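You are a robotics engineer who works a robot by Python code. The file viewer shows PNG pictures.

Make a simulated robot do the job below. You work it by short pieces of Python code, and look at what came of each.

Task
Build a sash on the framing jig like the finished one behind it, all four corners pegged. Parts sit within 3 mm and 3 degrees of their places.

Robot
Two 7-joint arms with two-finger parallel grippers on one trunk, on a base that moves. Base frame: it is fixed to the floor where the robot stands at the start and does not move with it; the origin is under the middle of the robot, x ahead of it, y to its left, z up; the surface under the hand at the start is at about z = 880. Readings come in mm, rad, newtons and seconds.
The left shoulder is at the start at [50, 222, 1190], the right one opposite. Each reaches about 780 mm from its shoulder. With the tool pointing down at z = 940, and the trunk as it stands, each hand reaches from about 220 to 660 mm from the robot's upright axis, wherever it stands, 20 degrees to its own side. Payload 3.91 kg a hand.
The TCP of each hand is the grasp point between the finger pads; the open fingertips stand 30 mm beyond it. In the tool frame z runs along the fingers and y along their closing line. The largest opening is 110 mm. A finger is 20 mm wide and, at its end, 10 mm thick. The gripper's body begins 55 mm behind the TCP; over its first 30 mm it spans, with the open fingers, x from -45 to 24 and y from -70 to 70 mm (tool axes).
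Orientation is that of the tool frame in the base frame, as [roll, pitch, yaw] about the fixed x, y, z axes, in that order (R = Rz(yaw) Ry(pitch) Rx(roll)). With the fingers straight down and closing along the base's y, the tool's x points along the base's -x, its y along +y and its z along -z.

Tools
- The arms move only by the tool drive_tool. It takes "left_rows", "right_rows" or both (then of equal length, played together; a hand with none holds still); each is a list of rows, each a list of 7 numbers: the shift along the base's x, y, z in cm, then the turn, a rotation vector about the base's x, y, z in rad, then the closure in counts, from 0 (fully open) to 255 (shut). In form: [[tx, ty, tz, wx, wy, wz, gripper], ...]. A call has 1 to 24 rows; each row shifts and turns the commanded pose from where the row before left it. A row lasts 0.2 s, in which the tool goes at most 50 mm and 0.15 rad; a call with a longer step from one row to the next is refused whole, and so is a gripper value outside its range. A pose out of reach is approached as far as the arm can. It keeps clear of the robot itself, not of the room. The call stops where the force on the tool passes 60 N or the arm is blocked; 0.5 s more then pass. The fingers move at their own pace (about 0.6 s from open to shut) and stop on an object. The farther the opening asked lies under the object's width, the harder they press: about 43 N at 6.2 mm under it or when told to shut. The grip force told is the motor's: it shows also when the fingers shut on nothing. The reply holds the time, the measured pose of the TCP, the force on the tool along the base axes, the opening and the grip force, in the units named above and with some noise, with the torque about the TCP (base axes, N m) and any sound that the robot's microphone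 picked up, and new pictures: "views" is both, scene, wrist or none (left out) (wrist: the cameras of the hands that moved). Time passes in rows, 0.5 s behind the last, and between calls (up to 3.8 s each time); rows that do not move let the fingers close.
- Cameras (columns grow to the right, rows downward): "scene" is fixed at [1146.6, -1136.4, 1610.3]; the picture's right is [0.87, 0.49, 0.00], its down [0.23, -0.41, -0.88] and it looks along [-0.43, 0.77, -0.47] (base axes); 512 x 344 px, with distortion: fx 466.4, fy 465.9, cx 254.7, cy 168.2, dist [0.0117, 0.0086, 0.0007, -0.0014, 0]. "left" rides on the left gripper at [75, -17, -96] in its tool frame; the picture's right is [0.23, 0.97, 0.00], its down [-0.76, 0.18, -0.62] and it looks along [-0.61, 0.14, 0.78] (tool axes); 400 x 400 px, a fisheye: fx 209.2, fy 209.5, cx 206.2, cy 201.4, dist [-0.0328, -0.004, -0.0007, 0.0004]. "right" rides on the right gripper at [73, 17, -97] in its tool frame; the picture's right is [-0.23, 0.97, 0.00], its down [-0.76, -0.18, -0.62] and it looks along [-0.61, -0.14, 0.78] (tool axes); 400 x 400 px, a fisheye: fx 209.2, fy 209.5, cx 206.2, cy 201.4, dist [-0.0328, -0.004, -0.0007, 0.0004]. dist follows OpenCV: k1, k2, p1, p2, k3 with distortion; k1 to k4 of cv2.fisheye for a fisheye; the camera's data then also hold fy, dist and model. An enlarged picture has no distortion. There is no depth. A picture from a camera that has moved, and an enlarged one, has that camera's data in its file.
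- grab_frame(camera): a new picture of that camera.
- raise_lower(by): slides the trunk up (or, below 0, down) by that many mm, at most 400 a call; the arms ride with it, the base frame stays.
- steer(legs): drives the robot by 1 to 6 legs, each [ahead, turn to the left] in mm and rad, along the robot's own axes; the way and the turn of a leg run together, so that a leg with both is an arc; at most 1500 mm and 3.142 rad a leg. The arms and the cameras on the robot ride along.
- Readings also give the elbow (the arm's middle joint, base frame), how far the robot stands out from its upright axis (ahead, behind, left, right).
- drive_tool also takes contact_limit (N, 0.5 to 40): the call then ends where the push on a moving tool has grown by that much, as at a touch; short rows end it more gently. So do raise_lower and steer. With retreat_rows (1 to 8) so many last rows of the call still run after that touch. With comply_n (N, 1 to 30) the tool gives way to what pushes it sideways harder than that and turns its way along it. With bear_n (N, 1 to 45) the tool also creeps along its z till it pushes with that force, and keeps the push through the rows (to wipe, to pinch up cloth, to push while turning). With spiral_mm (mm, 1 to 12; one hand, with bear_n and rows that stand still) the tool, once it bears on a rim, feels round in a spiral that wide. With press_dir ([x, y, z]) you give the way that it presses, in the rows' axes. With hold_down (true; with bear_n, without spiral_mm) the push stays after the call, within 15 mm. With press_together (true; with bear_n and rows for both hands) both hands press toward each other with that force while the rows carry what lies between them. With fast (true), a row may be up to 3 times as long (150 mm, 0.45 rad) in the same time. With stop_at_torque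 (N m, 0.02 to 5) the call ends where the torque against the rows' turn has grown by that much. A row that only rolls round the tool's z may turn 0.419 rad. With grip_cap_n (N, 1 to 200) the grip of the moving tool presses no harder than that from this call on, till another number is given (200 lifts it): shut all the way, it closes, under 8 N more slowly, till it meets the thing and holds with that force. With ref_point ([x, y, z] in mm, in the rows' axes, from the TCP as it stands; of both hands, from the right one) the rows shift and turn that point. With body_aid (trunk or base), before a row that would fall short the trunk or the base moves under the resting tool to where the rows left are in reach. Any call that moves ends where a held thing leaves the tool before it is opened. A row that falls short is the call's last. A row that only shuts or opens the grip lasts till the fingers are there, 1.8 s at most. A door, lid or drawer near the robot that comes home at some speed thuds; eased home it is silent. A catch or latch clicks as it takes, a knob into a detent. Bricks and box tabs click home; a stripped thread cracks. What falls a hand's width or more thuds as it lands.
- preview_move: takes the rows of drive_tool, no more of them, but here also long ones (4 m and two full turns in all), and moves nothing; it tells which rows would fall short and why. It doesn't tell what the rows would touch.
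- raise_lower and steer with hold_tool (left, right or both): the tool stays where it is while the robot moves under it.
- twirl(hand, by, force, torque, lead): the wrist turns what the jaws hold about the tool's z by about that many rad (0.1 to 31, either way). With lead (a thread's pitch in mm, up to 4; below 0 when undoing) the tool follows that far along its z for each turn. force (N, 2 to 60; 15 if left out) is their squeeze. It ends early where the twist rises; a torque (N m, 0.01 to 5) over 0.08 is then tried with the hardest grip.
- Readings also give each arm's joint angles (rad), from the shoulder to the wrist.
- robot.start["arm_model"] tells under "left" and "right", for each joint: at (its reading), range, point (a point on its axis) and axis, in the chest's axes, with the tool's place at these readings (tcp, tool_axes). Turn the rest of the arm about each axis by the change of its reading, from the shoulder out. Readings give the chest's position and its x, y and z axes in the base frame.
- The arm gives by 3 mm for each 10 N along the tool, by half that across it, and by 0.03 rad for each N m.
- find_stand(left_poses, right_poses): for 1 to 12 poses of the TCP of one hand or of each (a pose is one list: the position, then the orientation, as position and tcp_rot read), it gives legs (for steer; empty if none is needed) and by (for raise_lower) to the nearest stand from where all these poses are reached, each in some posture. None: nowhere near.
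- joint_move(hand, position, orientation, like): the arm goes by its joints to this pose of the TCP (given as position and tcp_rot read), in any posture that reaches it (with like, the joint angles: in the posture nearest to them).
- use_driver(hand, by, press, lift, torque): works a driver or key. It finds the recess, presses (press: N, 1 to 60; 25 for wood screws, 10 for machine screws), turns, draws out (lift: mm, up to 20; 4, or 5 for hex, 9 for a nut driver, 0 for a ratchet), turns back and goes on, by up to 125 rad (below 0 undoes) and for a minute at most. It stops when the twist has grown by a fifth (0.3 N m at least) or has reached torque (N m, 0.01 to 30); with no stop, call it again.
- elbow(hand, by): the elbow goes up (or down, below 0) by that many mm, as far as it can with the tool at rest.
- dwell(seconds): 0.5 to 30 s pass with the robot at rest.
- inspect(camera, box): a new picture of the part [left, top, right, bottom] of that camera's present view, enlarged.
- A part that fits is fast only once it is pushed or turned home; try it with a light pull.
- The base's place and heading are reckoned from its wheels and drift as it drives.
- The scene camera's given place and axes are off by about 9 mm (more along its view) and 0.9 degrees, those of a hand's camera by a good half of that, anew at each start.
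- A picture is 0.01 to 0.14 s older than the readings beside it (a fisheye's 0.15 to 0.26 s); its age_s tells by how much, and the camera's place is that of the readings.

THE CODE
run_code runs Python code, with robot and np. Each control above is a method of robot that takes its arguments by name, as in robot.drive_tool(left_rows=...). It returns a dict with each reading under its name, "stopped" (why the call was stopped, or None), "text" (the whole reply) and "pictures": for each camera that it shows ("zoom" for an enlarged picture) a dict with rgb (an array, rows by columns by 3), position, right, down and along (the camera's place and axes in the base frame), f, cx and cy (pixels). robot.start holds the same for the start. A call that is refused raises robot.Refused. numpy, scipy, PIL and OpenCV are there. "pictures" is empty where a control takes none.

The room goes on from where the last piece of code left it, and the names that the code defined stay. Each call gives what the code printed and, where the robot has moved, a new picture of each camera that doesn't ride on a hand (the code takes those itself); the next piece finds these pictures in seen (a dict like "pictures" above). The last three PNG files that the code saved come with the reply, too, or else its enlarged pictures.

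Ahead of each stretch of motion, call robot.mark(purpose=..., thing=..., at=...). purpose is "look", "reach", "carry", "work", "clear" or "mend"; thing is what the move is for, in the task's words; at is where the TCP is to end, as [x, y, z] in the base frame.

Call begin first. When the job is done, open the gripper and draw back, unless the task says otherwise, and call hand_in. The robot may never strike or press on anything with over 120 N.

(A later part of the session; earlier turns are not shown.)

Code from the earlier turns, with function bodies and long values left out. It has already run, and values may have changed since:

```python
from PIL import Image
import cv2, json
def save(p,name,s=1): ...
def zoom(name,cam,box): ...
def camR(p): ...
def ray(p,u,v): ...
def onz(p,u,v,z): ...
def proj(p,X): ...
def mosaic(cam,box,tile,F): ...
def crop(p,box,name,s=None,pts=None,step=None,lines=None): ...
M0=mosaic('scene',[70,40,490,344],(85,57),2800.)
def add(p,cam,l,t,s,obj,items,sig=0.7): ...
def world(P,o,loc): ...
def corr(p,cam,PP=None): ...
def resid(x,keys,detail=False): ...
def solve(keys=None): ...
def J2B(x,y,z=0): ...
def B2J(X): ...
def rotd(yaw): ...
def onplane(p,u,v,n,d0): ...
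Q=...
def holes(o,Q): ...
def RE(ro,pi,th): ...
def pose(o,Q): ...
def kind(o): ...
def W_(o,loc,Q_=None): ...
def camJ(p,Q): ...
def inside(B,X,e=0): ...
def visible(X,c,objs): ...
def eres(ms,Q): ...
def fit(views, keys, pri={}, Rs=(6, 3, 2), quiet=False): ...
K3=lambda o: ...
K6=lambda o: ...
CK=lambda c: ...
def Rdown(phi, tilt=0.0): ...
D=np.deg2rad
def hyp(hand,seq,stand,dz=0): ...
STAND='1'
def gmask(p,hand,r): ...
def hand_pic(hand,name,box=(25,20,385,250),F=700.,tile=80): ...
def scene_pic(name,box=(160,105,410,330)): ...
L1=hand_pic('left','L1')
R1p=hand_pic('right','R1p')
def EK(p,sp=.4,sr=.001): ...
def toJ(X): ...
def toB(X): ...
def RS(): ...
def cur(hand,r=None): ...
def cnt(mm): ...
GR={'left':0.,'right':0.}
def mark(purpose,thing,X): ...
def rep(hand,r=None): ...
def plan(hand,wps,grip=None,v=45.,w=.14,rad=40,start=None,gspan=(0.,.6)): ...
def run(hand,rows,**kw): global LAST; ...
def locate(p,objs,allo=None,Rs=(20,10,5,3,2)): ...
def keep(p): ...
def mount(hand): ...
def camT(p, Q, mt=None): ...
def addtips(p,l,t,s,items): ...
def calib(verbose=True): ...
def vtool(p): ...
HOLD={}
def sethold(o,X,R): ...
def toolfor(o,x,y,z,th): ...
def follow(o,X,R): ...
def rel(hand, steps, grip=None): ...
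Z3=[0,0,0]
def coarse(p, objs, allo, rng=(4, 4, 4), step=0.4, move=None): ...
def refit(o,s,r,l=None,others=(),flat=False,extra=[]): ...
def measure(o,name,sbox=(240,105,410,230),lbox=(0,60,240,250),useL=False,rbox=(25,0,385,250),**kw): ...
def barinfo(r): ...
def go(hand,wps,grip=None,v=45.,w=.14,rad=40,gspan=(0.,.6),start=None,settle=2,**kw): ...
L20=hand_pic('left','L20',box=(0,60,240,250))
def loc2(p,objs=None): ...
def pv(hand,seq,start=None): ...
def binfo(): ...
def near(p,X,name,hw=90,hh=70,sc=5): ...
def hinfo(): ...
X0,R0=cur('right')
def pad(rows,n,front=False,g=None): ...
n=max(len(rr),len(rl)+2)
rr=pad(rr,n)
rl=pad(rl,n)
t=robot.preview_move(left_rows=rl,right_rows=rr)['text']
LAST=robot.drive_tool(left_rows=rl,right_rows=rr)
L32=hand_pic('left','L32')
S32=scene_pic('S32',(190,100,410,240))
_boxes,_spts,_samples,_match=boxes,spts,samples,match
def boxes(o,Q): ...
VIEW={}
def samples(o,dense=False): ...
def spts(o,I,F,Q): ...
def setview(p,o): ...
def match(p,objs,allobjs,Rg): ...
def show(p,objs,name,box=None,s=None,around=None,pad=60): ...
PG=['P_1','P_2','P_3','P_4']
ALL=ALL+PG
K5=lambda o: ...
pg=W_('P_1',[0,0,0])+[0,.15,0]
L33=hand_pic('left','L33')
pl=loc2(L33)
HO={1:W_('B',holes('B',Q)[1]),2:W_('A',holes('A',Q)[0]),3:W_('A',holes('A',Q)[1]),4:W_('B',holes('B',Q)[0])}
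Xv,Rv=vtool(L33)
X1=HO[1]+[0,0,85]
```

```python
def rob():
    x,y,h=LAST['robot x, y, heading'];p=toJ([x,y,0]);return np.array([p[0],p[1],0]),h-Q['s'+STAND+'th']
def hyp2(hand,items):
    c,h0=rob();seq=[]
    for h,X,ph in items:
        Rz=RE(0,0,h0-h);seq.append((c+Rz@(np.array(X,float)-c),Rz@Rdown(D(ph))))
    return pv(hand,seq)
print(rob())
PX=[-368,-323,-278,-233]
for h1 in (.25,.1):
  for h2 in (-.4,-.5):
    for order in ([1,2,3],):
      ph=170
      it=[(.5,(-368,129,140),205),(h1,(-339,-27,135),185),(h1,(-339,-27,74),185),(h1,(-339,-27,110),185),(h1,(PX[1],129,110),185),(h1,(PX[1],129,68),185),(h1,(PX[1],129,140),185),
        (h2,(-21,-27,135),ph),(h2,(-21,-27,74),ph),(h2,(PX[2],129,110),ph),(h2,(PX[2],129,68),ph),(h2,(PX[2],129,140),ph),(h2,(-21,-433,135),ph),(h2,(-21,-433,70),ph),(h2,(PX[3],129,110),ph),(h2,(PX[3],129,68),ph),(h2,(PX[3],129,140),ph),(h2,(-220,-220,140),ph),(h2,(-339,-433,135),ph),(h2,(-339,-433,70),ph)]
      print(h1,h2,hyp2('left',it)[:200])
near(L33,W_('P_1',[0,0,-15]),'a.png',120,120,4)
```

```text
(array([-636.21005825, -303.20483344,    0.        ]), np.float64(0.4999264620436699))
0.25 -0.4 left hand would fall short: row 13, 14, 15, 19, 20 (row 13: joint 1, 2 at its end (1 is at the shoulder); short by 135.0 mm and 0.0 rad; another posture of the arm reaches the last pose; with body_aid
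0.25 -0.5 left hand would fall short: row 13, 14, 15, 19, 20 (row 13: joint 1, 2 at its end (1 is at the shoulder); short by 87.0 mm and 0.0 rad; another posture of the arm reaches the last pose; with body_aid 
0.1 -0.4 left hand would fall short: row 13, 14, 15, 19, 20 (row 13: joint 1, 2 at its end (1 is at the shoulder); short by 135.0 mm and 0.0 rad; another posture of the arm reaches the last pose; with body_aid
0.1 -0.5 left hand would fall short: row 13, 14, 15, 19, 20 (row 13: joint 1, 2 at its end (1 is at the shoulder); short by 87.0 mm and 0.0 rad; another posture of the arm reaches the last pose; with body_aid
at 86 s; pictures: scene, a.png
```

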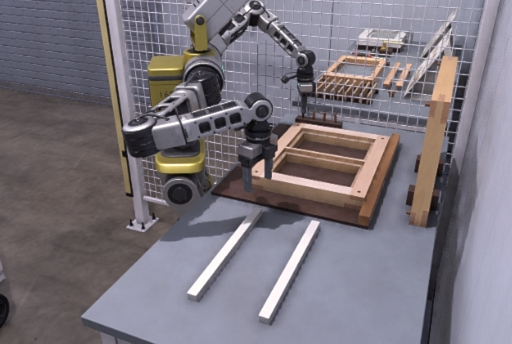

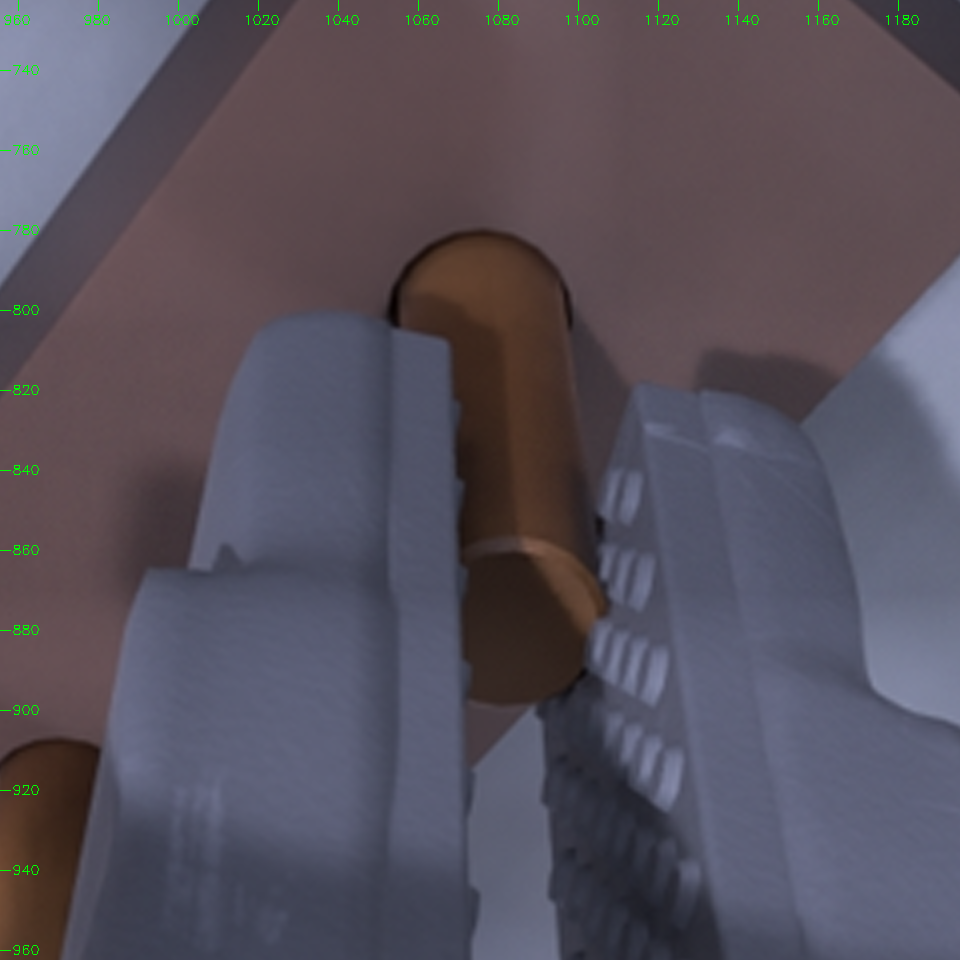

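```python
for h1 in (.35,.3,.25): print(h1,hyp2('left',[(.5,(-368,129,140),205),(h1,(-339,-27,135),195),(h1,(-339,-27,60),195)]))
Xv,Rv=vtool(L33)
mark('carry','first peg to the near left corner',HO[1]+[0,0,85])
go('left',[(Xv+[0,0,74],None)],v=25,start=(Xv,Rv),settle=0)
LAST=robot.steer(legs=[[0,-0.24]]);rep('left');rep('right')
def newstand(n):
    global STAND
    for k in K6('s'+STAND): Q[k.replace('s'+STAND,'s'+n,1)]=Q[k]
    STAND=n
newstand('2')
L34=hand_pic('left','L34'); R34=hand_pic('right','R34'); S34=scene_pic('S34',(270,85,355,142))
FIX=ALL[:7]
for p in (L34,R34):
    EK(p);coarse(p,FIX,FIX,rng=(8,8,3),step=.6);pr=EK(p,5,.004);fit([(p,FIX)],list(pr),pr,Rs=(10,6,3))
print(vtool(L34)[0]); follow('P_1',*vtool(L34))
near(S34,W_('P_1',[0,0,-30]),'a.png',50,60,8); show(L34,ALL,'b.png');near(L34,W_('P_1',[0,0,-25]),'c.png',100,100,4)
```

```text
0.35 every row is in reach
0.3 every row is in reach
0.25 every row is in reach
5 rows
left t 87.2 X [-367.7  131.1  143.2] phi -155.1 z [ 0.0021 -0.003 ] F [-0.6  0.4  0.4] M [ 0.    0.01 -0.02] open 8.2 gf 43.1 stop None
   q [-0.85, 2.402, 0.698, 1.791, 2.037, -1.168, 0.658] elbow [-631.  173.  439.] base [216.4, 65.8, 0.62] chest z 1189.7 {"left joints allow a turn about the tool's z of": [3.665, -2.443]}
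left t 88.5 X [-272.3   54.9  143.5] phi -168.74 z [ 0.0023 -0.0033] F [0.8 0.5 0.3] M [ 0.    0.01 -0.03] open 8.2 gf 43.3 stop None
   q [-0.848, 2.4, 0.696, 1.794, 2.035, -1.166, 0.658] elbow [-524.  158.  439.] base [216.0, 67.5, 0.387] chest z 1189.7 {}
right t 88.5 X [-346.6 -678.1  132.9] phi 151.49 z [ 0.0038 -0.0031] F [-0.5 -0.4  0.1] M [-0.01  0.    0.02] open 77.9 gf 0.1 stop None
   q [1.754, 2.166, -1.571, 2.368, -1.539, 1.747, -2.178] elbow [-609. -787.  275.] base [216.0, 67.5, 0.387] chest z 1189.7 {}
coarse ['A', 'B', 'R1', 'R2', 'G', 'K', 'J'] [-1.4 -0.2 -1.2] 4.45
L34/A:75:0.24 L34/B:280:0.29 L34/R1:350:0.21 L34/G:274:0.19 L34/K:220:0.07 L34/J:77:0.38
eL340=-0.95±0.06, eL341=-1.29±0.05, eL342=-0.75±0.04, eL343=0.0035±0.0002, eL344=0.0017±0.0002, eL345=0.0006±0.0001
coarse ['A', 'B', 'R1', 'R2', 'G', 'K', 'J'] [-0.8 -3.8  1.2] 2.66
R34/A:44:0.22 R34/B:77:1.09 R34/R2:207:0.09 R34/J:179:0.68
eR340=-2.41±0.16, eR341=-3.55±0.21, eR342=0.76±0.16, eR343=0.0042±0.0008, eR344=-0.0008±0.0005, eR345=-0.0107±0.0003
[-272.71801806   53.03255948  143.73769783]
expected [-272.83   52.31  124.36] [ 0.0005  0.0021 -0.2409]
at 89 s; pictures: scene, a.png, b.png, c.png
```

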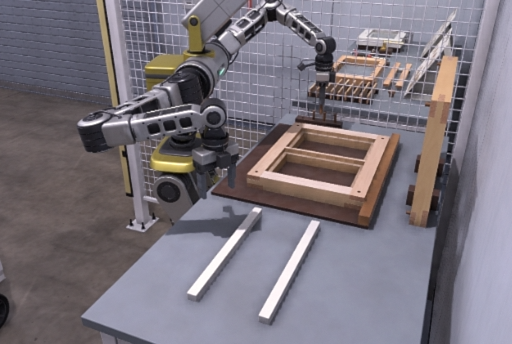

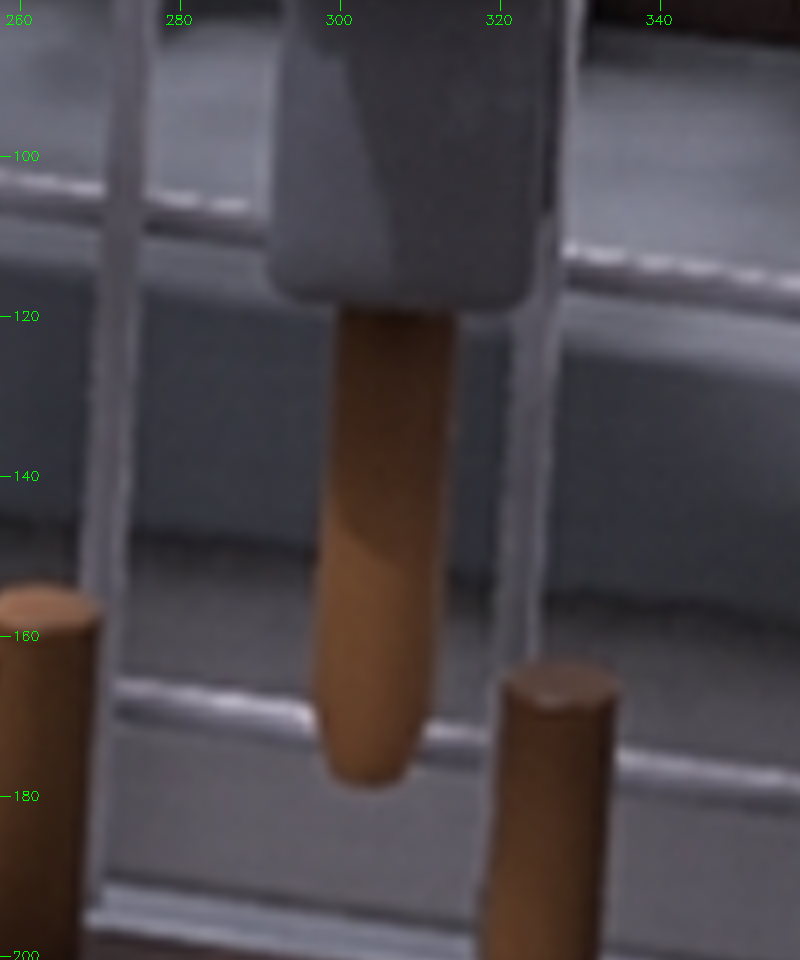

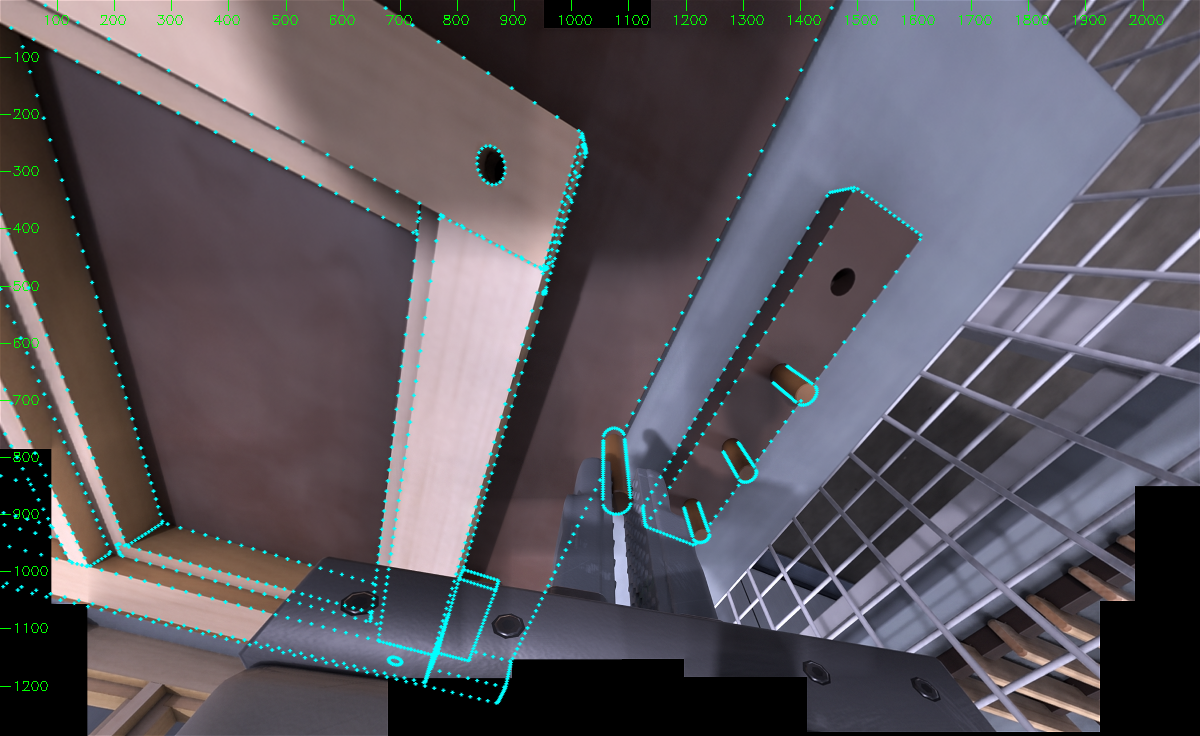

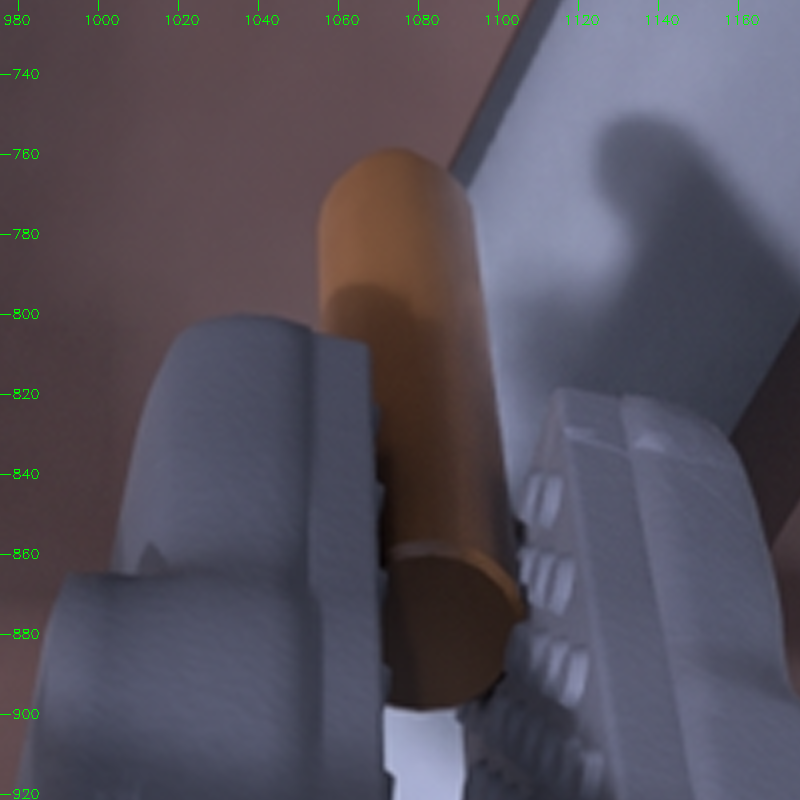

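```python
c=camJ(S34,Q);u=proj(c,W_('P_1',[0,0,-30]))[0];l_,t_=int(u[0]-50),int(u[1]-60)
for L_ in(52,54,56,58):print(L_,(proj(c,W_('P_1',[0,0,-L_]))[0]-[l_,t_])*8+3.5)
Q.update(pl=55.,pc=10.,pt=3.2)
Xv,Rv=vtool(L34)
def pegtool(o,top,phi):
    R=Rdown(phi); return np.array(top,float)-R@HOLD[o][1],R
X1,R1_=pegtool('P_1',HO[1]+[0,0,55+5],D(191))
go('left',[(X1+[4,5,13],None),(X1,R1_)],v=28,rad=14,start=(Xv,Rv))
def pegmeasure(o,name,H,fitlen=False):
    u=proj(dict(camJ(M0,Q),f=466.4,cx=254.7,cy=168.2),H+[0,0,25])[0].round().astype(int)
    l=hand_pic('left','L'+name); s=scene_pic('S'+name,(int(u[0]-42),int(u[1]-28),int(u[0]+43),int(u[1]+29)))
    pl=EK(l,2,.003);coarse(l,FIX,ALL,rng=(5,5,3),step=.5);fit([(l,FIX,ALL)],list(pl),pl,Rs=(6,4,3)); print('vtool',vtool(l)[0].round(2)); follow(o,*vtool(l))
    # let the fit see the peg between the fingers
    l2=dict(l);m=np.zeros_like(l['mask']);a=proj(camJ(l,Q),W_(o,[[0,0,-27],[0,0,-62]])).astype(int);m[a[1,1]-30:a[0,1],a[0,0]-40:a[0,0]+40]=True;m[a[0,1]:a[0,1]+110,a[0,0]:a[0,0]+45]=True;l2['mask']=m
    pri={k:(Q[k],.4 if i<3 else .012) for i,k in enumerate(K5(o))}
    fit([(l2,[o],ALL),(s,[o],ALL)],K5(o)+(['pl'] if fitlen else []),pri,Rs=(4,3))
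    print('tip-hole',(W_(o,[0,0,-Q['pl']])-H).round(2),'top-hole',(W_(o,[0,0,0])-H).round(2))
    show(s,[o],'a.png',around=[H,H+[0,0,60]],pad=40);near(l,H,'b.png',130,130,3.5);return l
l=pegmeasure('P_1','35',HO[1],True)
```

```text
52 [386.95121405 744.72535307]
54 [385.35616098 768.02699489]
56 [383.76275183 791.30462109]
58 [382.17098407 814.55826878]
6 rows
left t 90.2 X [-339.6  -24.9  123.4] phi -168.74 z [ 0.0014 -0.0035] F [-0.1 -0.2 -0.3] M [ 0.    0.03 -0.02] open 8.2 gf 42.8 stop None
   q [-0.826, 2.409, 0.74, 2.159, 1.904, -1.072, 1.047] elbow [-522.  154.  445.] base [216.0, 67.5, 0.387] chest z 1189.3 {'left_mean force': [-0.18, -0.14, -0.19], 'right_mean force': [-0.02, -0.3, 0.14], "left joints allow a turn about the tool's z of": [4.014, -1.92]}
coarse ['A', 'B', 'R1', 'R2', 'G', 'K', 'J'] [-3.   0.5  1. ] 4.43
L35/A:3:0.40 L35/B:395:0.20 L35/R1:77:0.55 L35/G:279:0.18 L35/K:245:0.19 L35/J:98:0.69
eL350=-2.77±0.07, eL351=-0.79±0.08, eL352=1.21±0.04, eL353=0.0031±0.0003, eL354=0.0015±0.0004, eL355=0.0018±0.0001
vtool [-341.97  -24.35  123.49]
expected [-342.07  -25.09  104.11] [-0.0005  0.0017 -0.2382]
L35/P_1:57:0.25 S35/P_1:52:0.39
P_1x=-342.17±0.16, P_1y=-24.46±0.12, P_1z=103.99±0.29, P_1ro=-0.0030±0.0039, P_1pi=-0.0090±0.0038, pl=56.12±0.39
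tip-hole [-2.75  2.6   3.88] top-hole [-3.2   2.88 59.99]
at 90 s; pictures: scene, a.png, b.png
```

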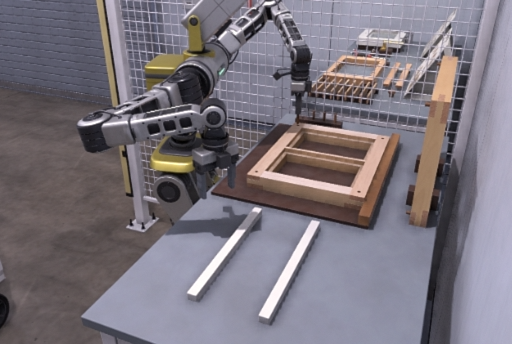

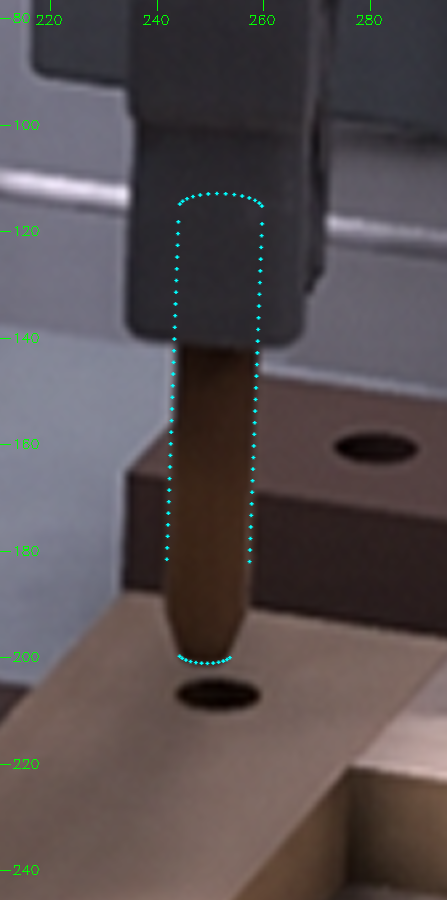

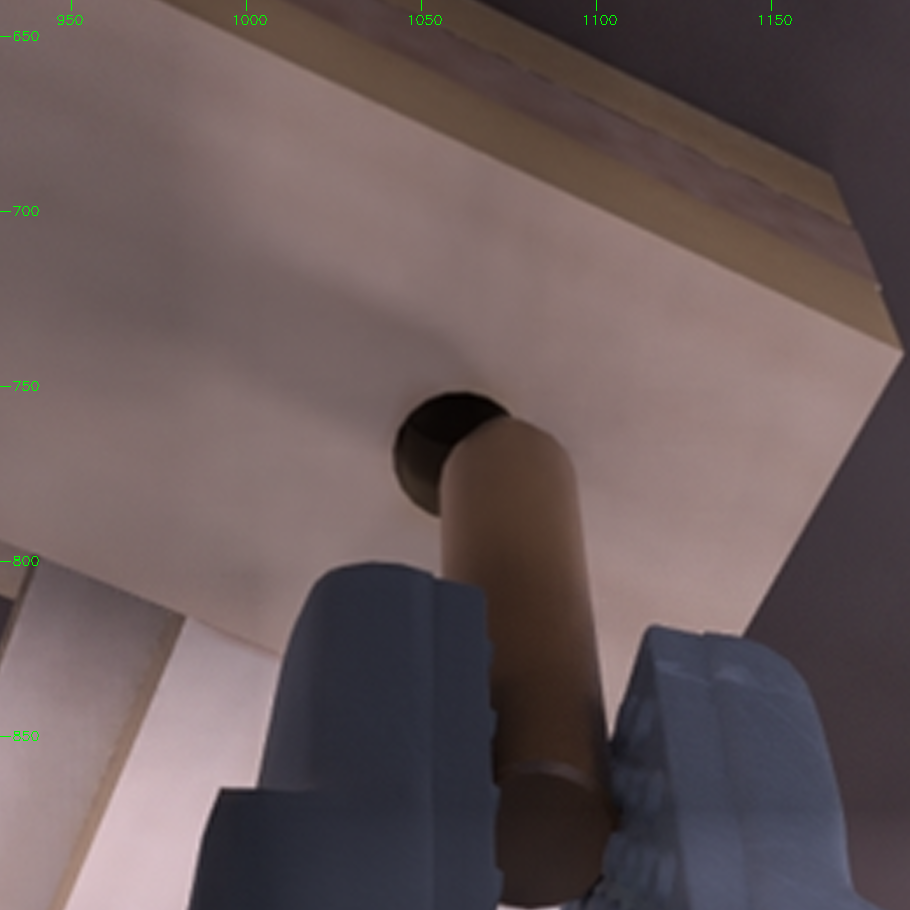

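```python
Q['pl']=56.
mark('work','first peg into the near left corner',HO[1]+[0,0,31])
run('left',rel('left',[([2.9,-2.7,-1.5],Z3,2),([0,0,-12],Z3,3),([0,0,-33],Z3,7),(Z3,Z3,2)]),contact_limit=15)
l=pegmeasure('P_1','36',HO[1])
```

```text
left t 93.2 X [-335.7  -29.1   81.2] phi -168.8 z [0.0035 0.0012] F [-2.   1.4 12.2] M [0.07 0.17 0.01] open 8.2 gf 43.5 stop None
   q [-0.927, 2.464, 0.693, 2.143, 1.801, -0.965, 1.108] elbow [-499.  151.  431.] base [216.0, 67.5, 0.387] chest z 1188.9 {'left_mean force': [-2.3, 0.73, 11.16], 'right_mean force': [0.44, -0.06, -0.13], "left joints allow a turn about the tool's z of": [4.014, -1.92]}
coarse ['A', 'B', 'R1', 'R2', 'G', 'K', 'J'] [-2.   0.   0.5] 4.39
L36/B:335:0.23 L36/R1:57:0.46 L36/G:152:0.21 L36/K:237:0.22 L36/J:87:0.61
eL360=-2.31±0.05, eL361=0.04±0.06, eL362=0.20±0.04, eL363=0.0000±0.0002, eL364=-0.0025±0.0003, eL365=0.0006±0.0001
vtool [-338.49  -27.41   81.41]
expected [-338.56  -28.11   62.03] [ 0.0018  0.0007 -0.2382]
L36/P_1:20:0.96 S36/P_1:2:0.40
P_1x=-338.54±0.21, P_1y=-27.97±0.15, P_1z=62.16±0.33, P_1ro=-0.0001±0.0103, P_1pi=0.0016±0.0103
tip-hole [  0.35  -0.62 -37.84] top-hole [ 0.43 -0.64 18.16]
at 93 s; pictures: scene, a.png, b.png
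```

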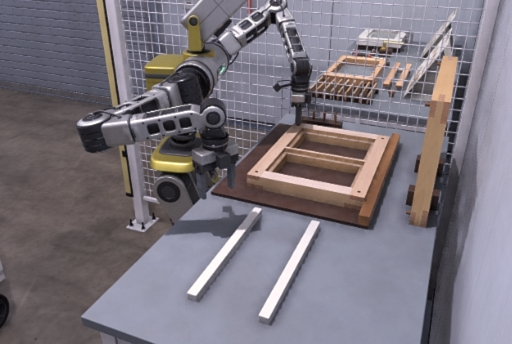

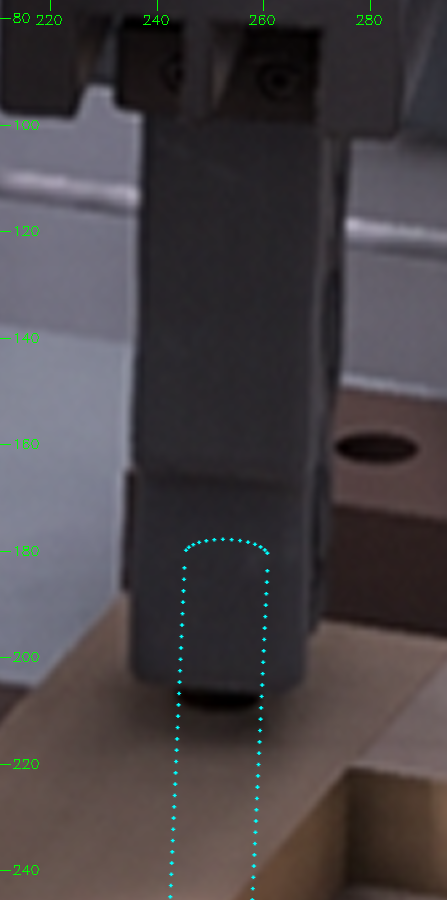

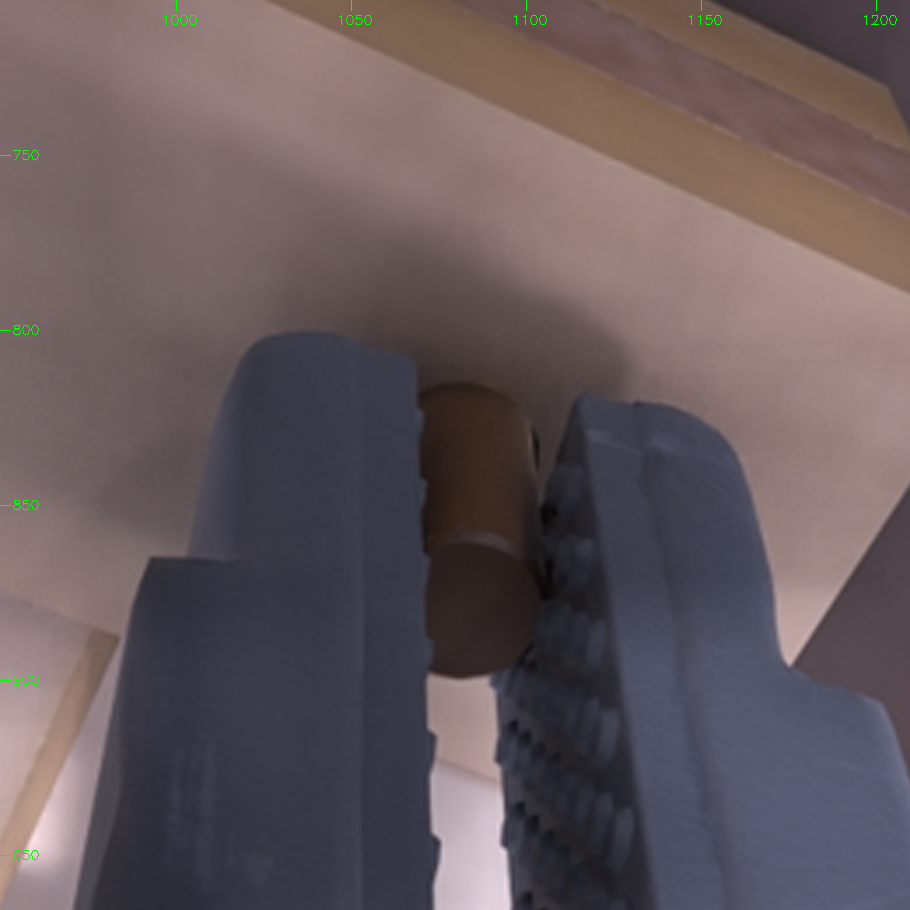

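```python
run('left',rel('left',[([-.4,.2,-12],Z3,4),(Z3,Z3,2)]),contact_limit=30)
l=pegmeasure('P_1','37',HO[1])
```

```text
left t 94.6 X [-336.5  -27.3   75.5] phi -168.91 z [0.0045 0.0014] F [-3.3  1.6 24.1] M [0.08 0.21 0.03] open 8.2 gf 42.7 stop None
   q [-0.944, 2.473, 0.686, 2.138, 1.784, -0.949, 1.115] elbow [-493.  150.  431.] base [216.0, 67.5, 0.387] chest z 1190.3 {'left_mean force': [-2.69, 1.33, 24.66], 'right_mean force': [-0.35, -0.13, -0.11], "left joints allow a turn about the tool's z of": [4.014, -1.92], 'heard': 'snap'}
coarse ['A', 'B', 'R1', 'R2', 'G', 'K', 'J'] [-1.5  0.5 -1. ] 4.36
L37/B:315:0.20 L37/R1:56:0.36 L37/G:126:0.18 L37/K:232:0.23 L37/J:86:0.51
eL370=-1.85±0.05, eL371=0.22±0.06, eL372=-0.92±0.03, eL373=0.0008±0.0002, eL374=-0.0027±0.0003, eL375=0.0011±0.0001
vtool [-338.09  -27.76   75.22]
expected [-338.13  -28.45   55.84] [ 0.0031 -0.001  -0.2396]
L37/P_1:16:0.89
P_1x=-337.81±0.23, P_1y=-28.60±0.16, P_1z=55.95±0.35, P_1ro=-0.0002±0.0115, P_1pi=-0.0046±0.0114
tip-hole [  1.41  -1.34 -44.05] top-hole [ 1.16 -1.26 11.95]
at 95 s; pictures: scene, a.png, b.png
```

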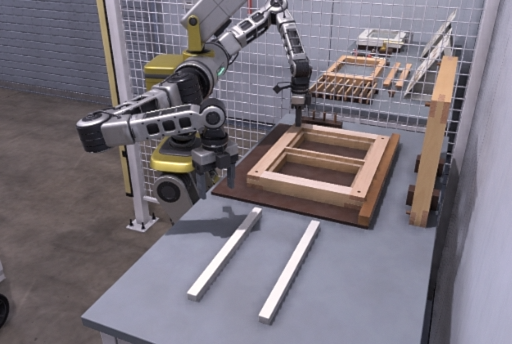

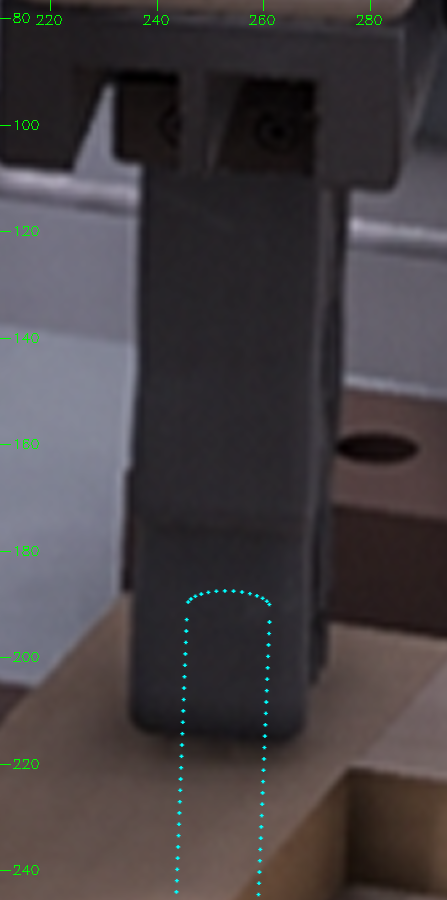

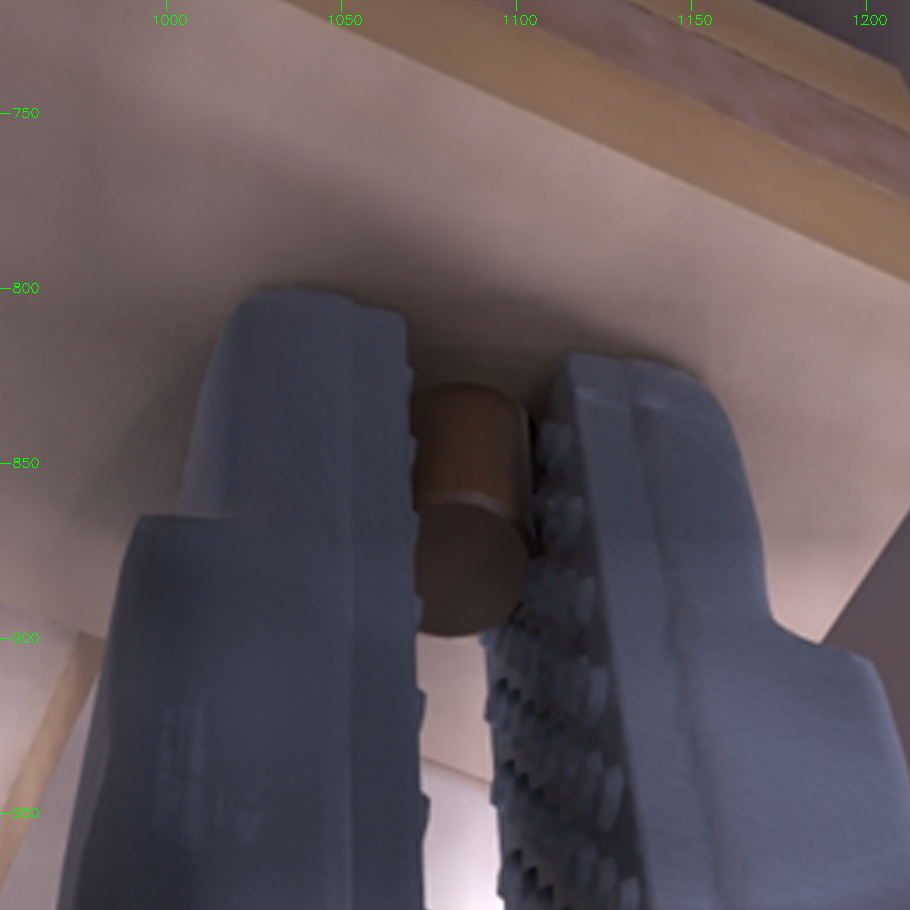

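```python
mark('work','first peg, light pull to check it',HO[1]+[0,0,32])
run('left',rel('left',[([-.3,.2,12],Z3,3),(Z3,Z3,2)]))
l=pegmeasure('P_1','38',HO[1])
```

```text
left t 95.7 X [-337.7  -27.6   76.8] phi -168.8 z [ 0.0027 -0.    ] F [ 0.4 -2.9 -4.8] M [ 0.07 -0.06  0.01] open 8.2 gf 43.1 stop None
   q [-0.934, 2.468, 0.682, 2.145, 1.787, -0.951, 1.115] elbow [-498.  149.  429.] base [216.0, 67.4, 0.387] chest z 1189.3 {'left_mean force': [0.51, -1.27, -3.96], 'right_mean force': [0.0, 0.02, -0.07], "left joints allow a turn about the tool's z of": [4.014, -1.92]}
coarse ['A', 'B', 'R1', 'R2', 'G', 'K', 'J'] [-2.5  0.5 -0.5] 4.12
L38/B:318:0.26 L38/R1:56:1.00 L38/G:119:0.47 L38/K:229:0.45 L38/J:85:0.80
eL380=-2.61±0.06, eL381=-0.82±0.10, eL382=-0.46±0.04, eL383=0.0044±0.0003, eL384=-0.0009±0.0004, eL385=0.0030±0.0001
vtool [-338.45  -27.72   76.21]
expected [-338.51  -28.36   56.83] [ 0.0051  0.0007 -0.238 ]
L38/P_1:16:0.78
P_1x=-338.15±0.23, P_1y=-28.49±0.16, P_1z=56.96±0.35, P_1ro=0.0011±0.0114, P_1pi=-0.0037±0.0114
tip-hole [  1.04  -1.15 -43.04] top-hole [ 0.82 -1.15 12.96]
at 96 s; pictures: scene, a.png, b.png
```

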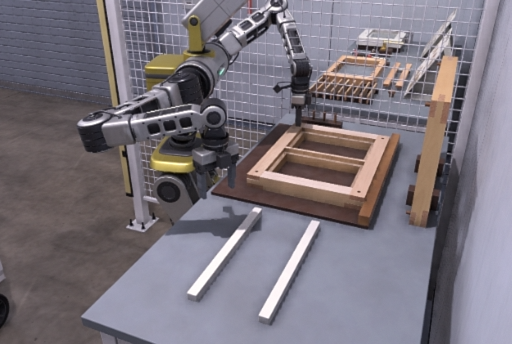

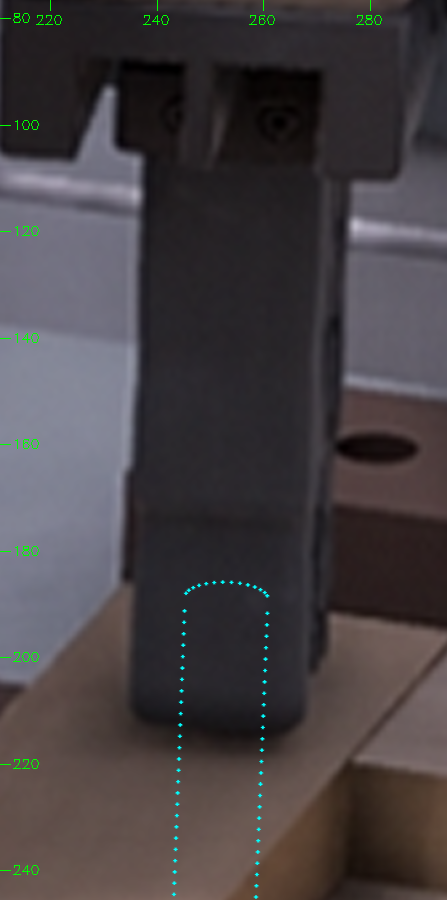

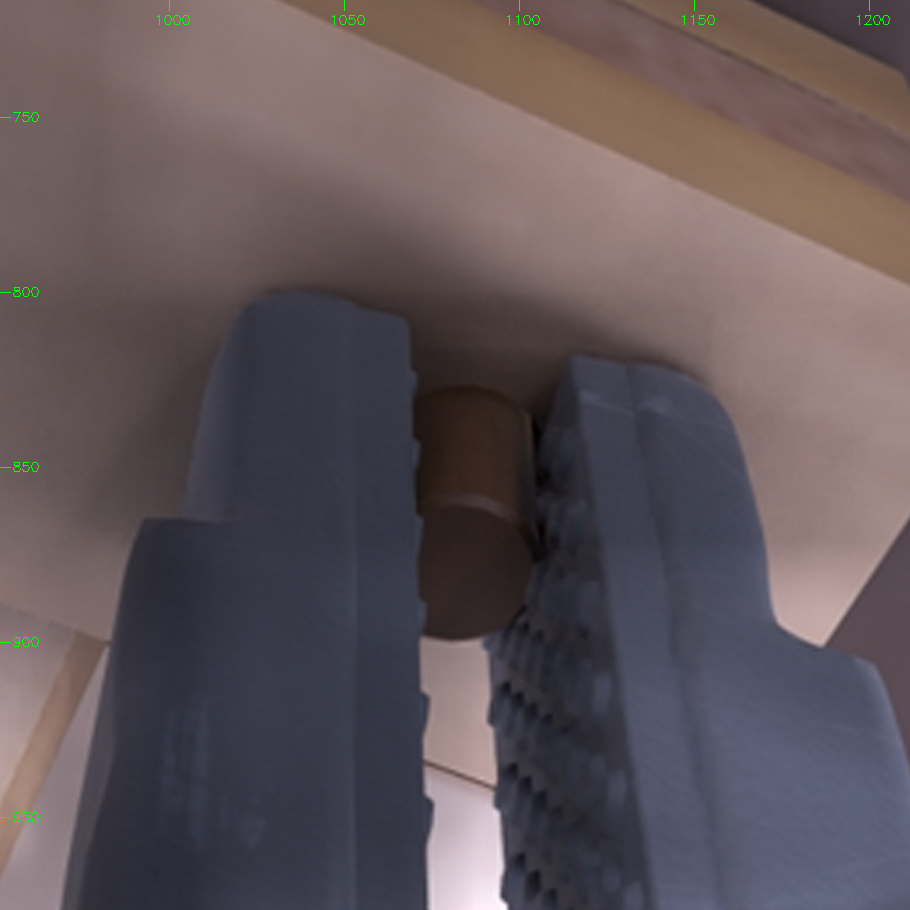

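```python
def seated(o,H): Q.update({o+'x':H[0],o+'y':H[1],o+'z':56.,o+'ro':0.,o+'pi':0.})
seated('P_1',HO[1])
mark('clear','first peg',HO[1]+[0,0,60])
run('left',rel('left',[([0,0,-2],Z3,1),(Z3,Z3,1,cnt(32))]))
pg=W_('P_2',[0,0,0]); mark('reach','second peg',pg+[0,0,19])
X0=np.array([-338.4,-27.7,75.]);R0=cur('left')[1]
go('left',[(X0+[0,0,34],None),(pg+[0,-8,58],None),(pg+[0,0,40],Rdown(D(191)))],v=30,rad=15,start=(X0,R0))
def frameupdate(name,l=None,pl=None):
    s=scene_pic(name,(210,100,410,225));F5=['A','B','R1','R2','G'];v=[(s,F5,ALL)];pl=pl or {}
    if l is not None: v.append((l,FIX,ALL))
    fit(v,sum([K3(o) for o in F5],[])+list(pl),pl,Rs=(4,3,2));hinfo()
    HO.update({1:W_('B',holes('B',Q)[1]),2:W_('A',holes('A',Q)[0]),3:W_('A',holes('A',Q)[1]),4:W_('B',holes('B',Q)[0])});return s
L39=hand_pic('left','L39');pl=loc2(L39,FIX);s=frameupdate('S39',L39,pl);print(vtool(L39)[0],pg)
show(L39,ALL,'a.png');save(s,'b.png')
```

```text
left t 96.4 X [-336.3  -27.1   74.6] phi -168.8 z [ 0.0027 -0.    ] F [-0.1 -0.2 -0.7] M [ 0.02 -0.02  0.03] open 32.1 gf 0.0 stop None
   q [-0.937, 2.47, 0.682, 2.143, 1.785, -0.949, 1.115] elbow [-496.  149.  431.] base [216.0, 67.5, 0.387] chest z 1189.5 {"left joints allow a turn about the tool's z of": [4.014, -1.92]}
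9 rows
left t 98.8 X [-322.1  127.8   89.4] phi -169.31 z [ 0.0023 -0.0033] F [-1.   0.5 -0.6] M [ 0.05  0.01 -0.05] open 32.1 gf 0.0 stop None
   q [-0.859, 2.133, 0.576, 1.854, 1.843, -1.136, 0.525] elbow [-579.  198.  396.] base [216.0, 67.4, 0.387] chest z 1188.6 {'left_mean force': [0.08, 0.08, 0.3], 'right_mean force': [0.05, 0.52, 0.53], "left joints allow a turn about the tool's z of": [3.491, -2.793]}
coarse ['A', 'B', 'R1', 'R2', 'G', 'K', 'J'] [-1.6 -0.4  0.4] 3.57
L39/B:251:1.07 L39/R1:257:0.18 L39/K:179:0.22 L39/J:83:0.70
eL390=-1.56±0.11, eL391=-0.73±0.14, eL392=0.04±0.08, eL393=0.0004±0.0007, eL394=0.0017±0.0006, eL395=0.0024±0.0002
S39/A:319:0.12 S39/B:301:0.17 S39/R1:243:0.14 S39/R2:216:0.16 S39/G:218:0.15 L39/B:295:0.32 L39/R1:254:0.12 L39/K:179:0.15 L39/J:79:0.17
Ax=-0.12±0.04, Ay=-230.21±0.11, Ath=-1.5708±0.0003, Bx=-360.30±0.04, By=-229.49±0.05, Bth=1.5706±0.0002, R1x=-179.86±0.04, R1y=0.18±0.08, R1th=-0.0017±0.0005, R2x=-180.01±0.09, R2y=-460.39±0.09, R2th=3.1436±0.0009, Gx=-180.43±0.16, Gy=-229.77±0.10, Gth=-0.0034±0.0012, eL390=-2.01±0.11, eL391=-0.53±0.12, eL392=-0.51±0.08, eL393=-0.0000±0.0006, eL394=-0.0005±0.0006, eL395=0.0022±0.0003
A R1 [-21.12 -27.17  44.  ] [0.24 0.09]
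A R2 [ -21.13 -433.25   44.  ] [0.1  0.18]
B R1 [-339.26  -26.46   44.  ] [ 0.32 -0.1 ]
B R2 [-339.35 -432.53   44.  ] [ 0.25 -1.19]
[-323.8703521   129.50171544   89.42620869] [-323.20899262  129.33787556   49.7       ]
at 99 s; pictures: scene, a.png, b.png
```

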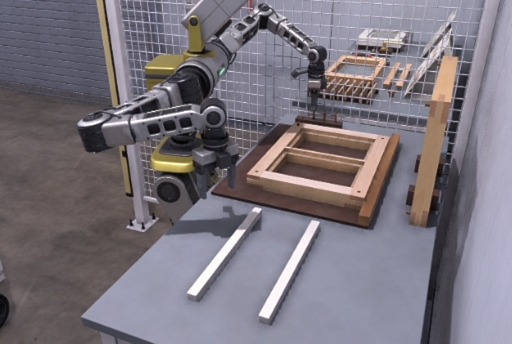

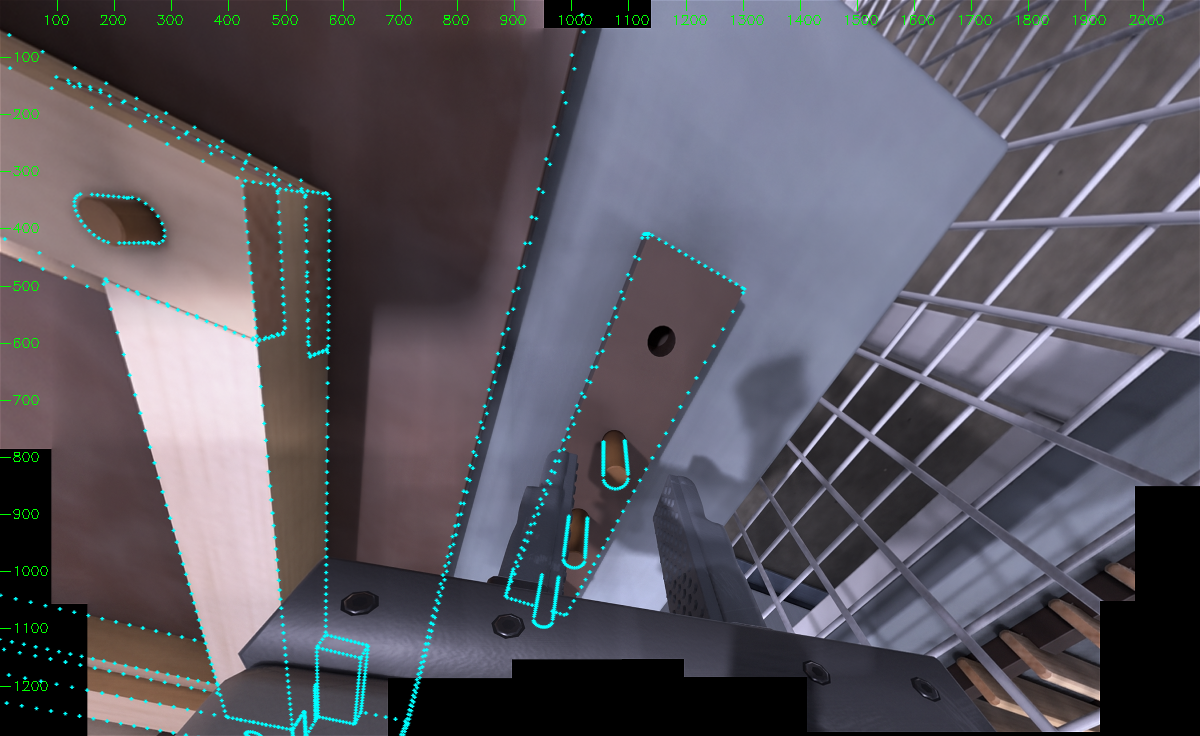

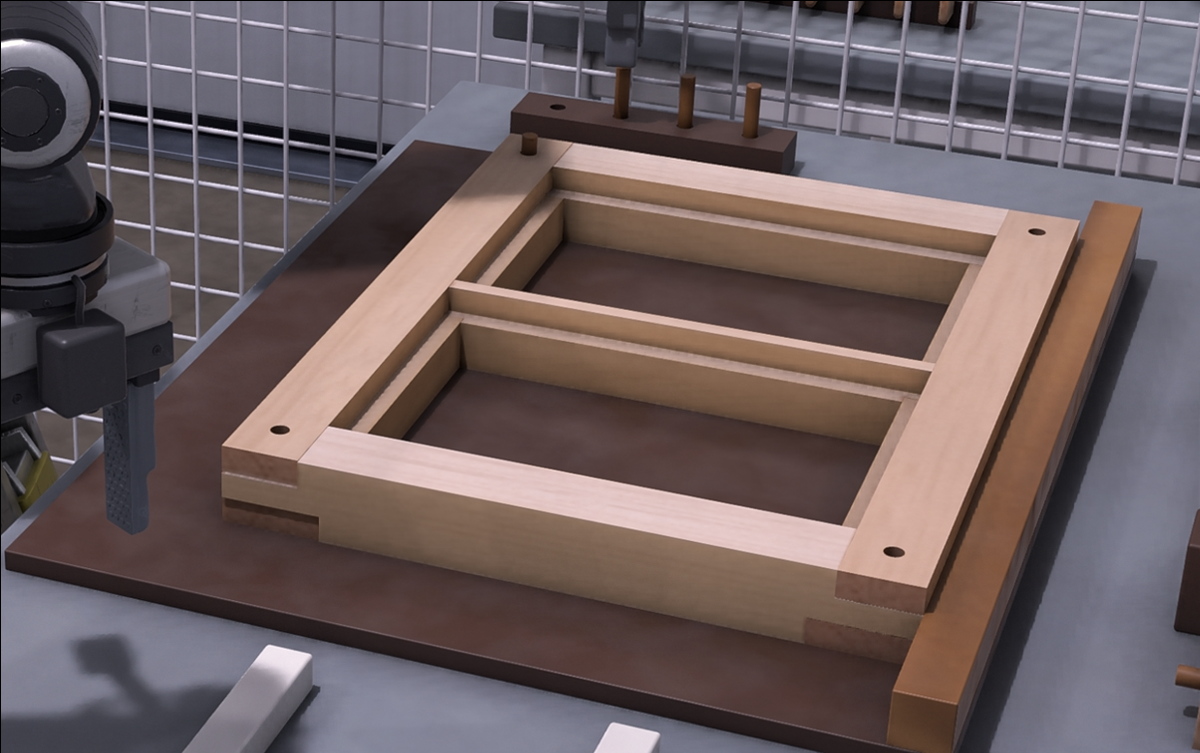

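```python
seated('P_1',HO[1])
def peggrab(o,l,name,phi):
    Xv,Rv=vtool(l); pg=W_(o,[0,0,0])+[0,.15,0]
    run('left',plan('left',[(pg+[0,0,19.2],Rdown(phi))],v=15,start=(Xv,Rv))+[[0]*6+[255]])
    l=hand_pic('left','L'+name); loc2(l,FIX); print(vtool(l)[0]); sethold(o,*vtool(l))
    HOLD[o][1][1]=-.1
    assert 6<LAST['left_opening']<11
    near(l,W_(o,[0,0,-15]),'c.png',120,120,3)
    return l
l=peggrab('P_2',L39,'40',D(191))
print(hyp2('left',[(.265,(-323,129,143),191),(-.47,(-21,-27,135),160),(-.47,(-21,-27,60),160)]))
Xv,Rv=vtool(l)
mark('carry','second peg to the far left corner',HO[2]+[0,0,81])
go('left',[(Xv+[0,0,74],None)],v=25,start=(Xv,Rv),settle=0)
LAST=robot.steer(legs=[[0,-0.735]]);rep('left');rep('right')
newstand('3')
L41=hand_pic('left','L41')
EK(L41);coarse(L41,FIX,FIX,rng=(12,12,3),step=.6);pr=EK(L41,8,.01);fit([(L41,FIX)],list(pr),pr,Rs=(10,6,3))
print(vtool(L41)[0],rob()); follow('P_2',*vtool(L41)); show(L41,ALL,'a.png')
```

```text
left t 100.2 X [-320.6  129.    70. ] phi -168.85 z [ 0.0012 -0.0025] F [0.  0.  0.4] M [-0.02  0.02  0.  ] open 8.2 gf 43.1 stop None
   q [-0.911, 2.149, 0.565, 1.841, 1.822, -1.08, 0.543] elbow [-568.  199.  391.] base [216.0, 67.5, 0.387] chest z 1188.6 {"left joints allow a turn about the tool's z of": [3.491, -2.618]}
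coarse ['A', 'B', 'R1', 'R2', 'G', 'K', 'J'] [-2.  -0.   1.2] 3.92
L40/B:268:0.32 L40/R1:242:0.13 L40/K:154:0.16 L40/J:114:0.36
eL400=-1.66±0.07, eL401=-0.41±0.09, eL402=0.97±0.05, eL403=0.0011±0.0005, eL404=0.0012±0.0004, eL405=0.0002±0.0002
[-322.98657063  129.65787381   70.22110159]
in hand [ 0.31 -0.24 20.52] [-3.1402e+00 -1.6000e-03 -2.9442e+00]
every row is in reach
5 rows
left t 101.5 X [-320.3  129.6  144.4] phi -168.85 z [ 0.0031 -0.0021] F [0.7 0.6 0.1] M [ 0.    0.02 -0.  ] open 8.2 gf 42.8 stop None
   q [-0.73, 2.129, 0.599, 1.845, 1.923, -1.267, 0.504] elbow [-590.  197.  412.] base [216.0, 67.5, 0.387] chest z 1188.6 {"left joints allow a turn about the tool's z of": [3.491, -2.793]}
left t 104.0 X [-113.6 -195.4  142.6] phi 149.02 z [-0.0025 -0.0019] F [-0.1  0.3  0.8] M [0.   0.02 0.02] open 8.2 gf 43.6 stop None
   q [-0.733, 2.133, 0.599, 1.841, 1.925, -1.269, 0.503] elbow [-267.   35.  413.] base [211.9, 67.0, -0.358] chest z 1188.6 {}
right t 104.0 X [-675.4 -779.   133.2] phi 109.49 z [-0.0001 -0.0054] F [0.1 0.6 0.6] M [-0.03  0.03  0.01] open 77.9 gf 0.1 stop None
   q [1.751, 2.164, -1.571, 2.368, -1.538, 1.745, -2.176] elbow [-942. -682.  272.] base [211.9, 67.0, -0.358] chest z 1188.6 {}
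coarse ['A', 'B', 'R1', 'R2', 'G', 'K', 'J'] [-6.   4.8  0.6] 3.26
L41/A:341:0.17 L41/B:23:0.40 L41/R1:293:0.23 L41/R2:272:0.24 L41/G:344:0.09 L41/J:271:0.39
eL410=-5.03±0.08, eL411=4.33±0.03, eL412=0.10±0.02, eL413=0.0009±0.0001, eL414=-0.0020±0.0003, eL415=0.0129±0.0001
[-117.40381367 -189.49442427  143.51518349] (array([-640.53391502, -301.47443995,    0.        ]), np.float64(-0.47807353795633006))
expected [-117.75 -189.42  122.99] [ 0.0008  0.0029 -0.7273]
at 104 s; pictures: scene, c.png, a.png
```

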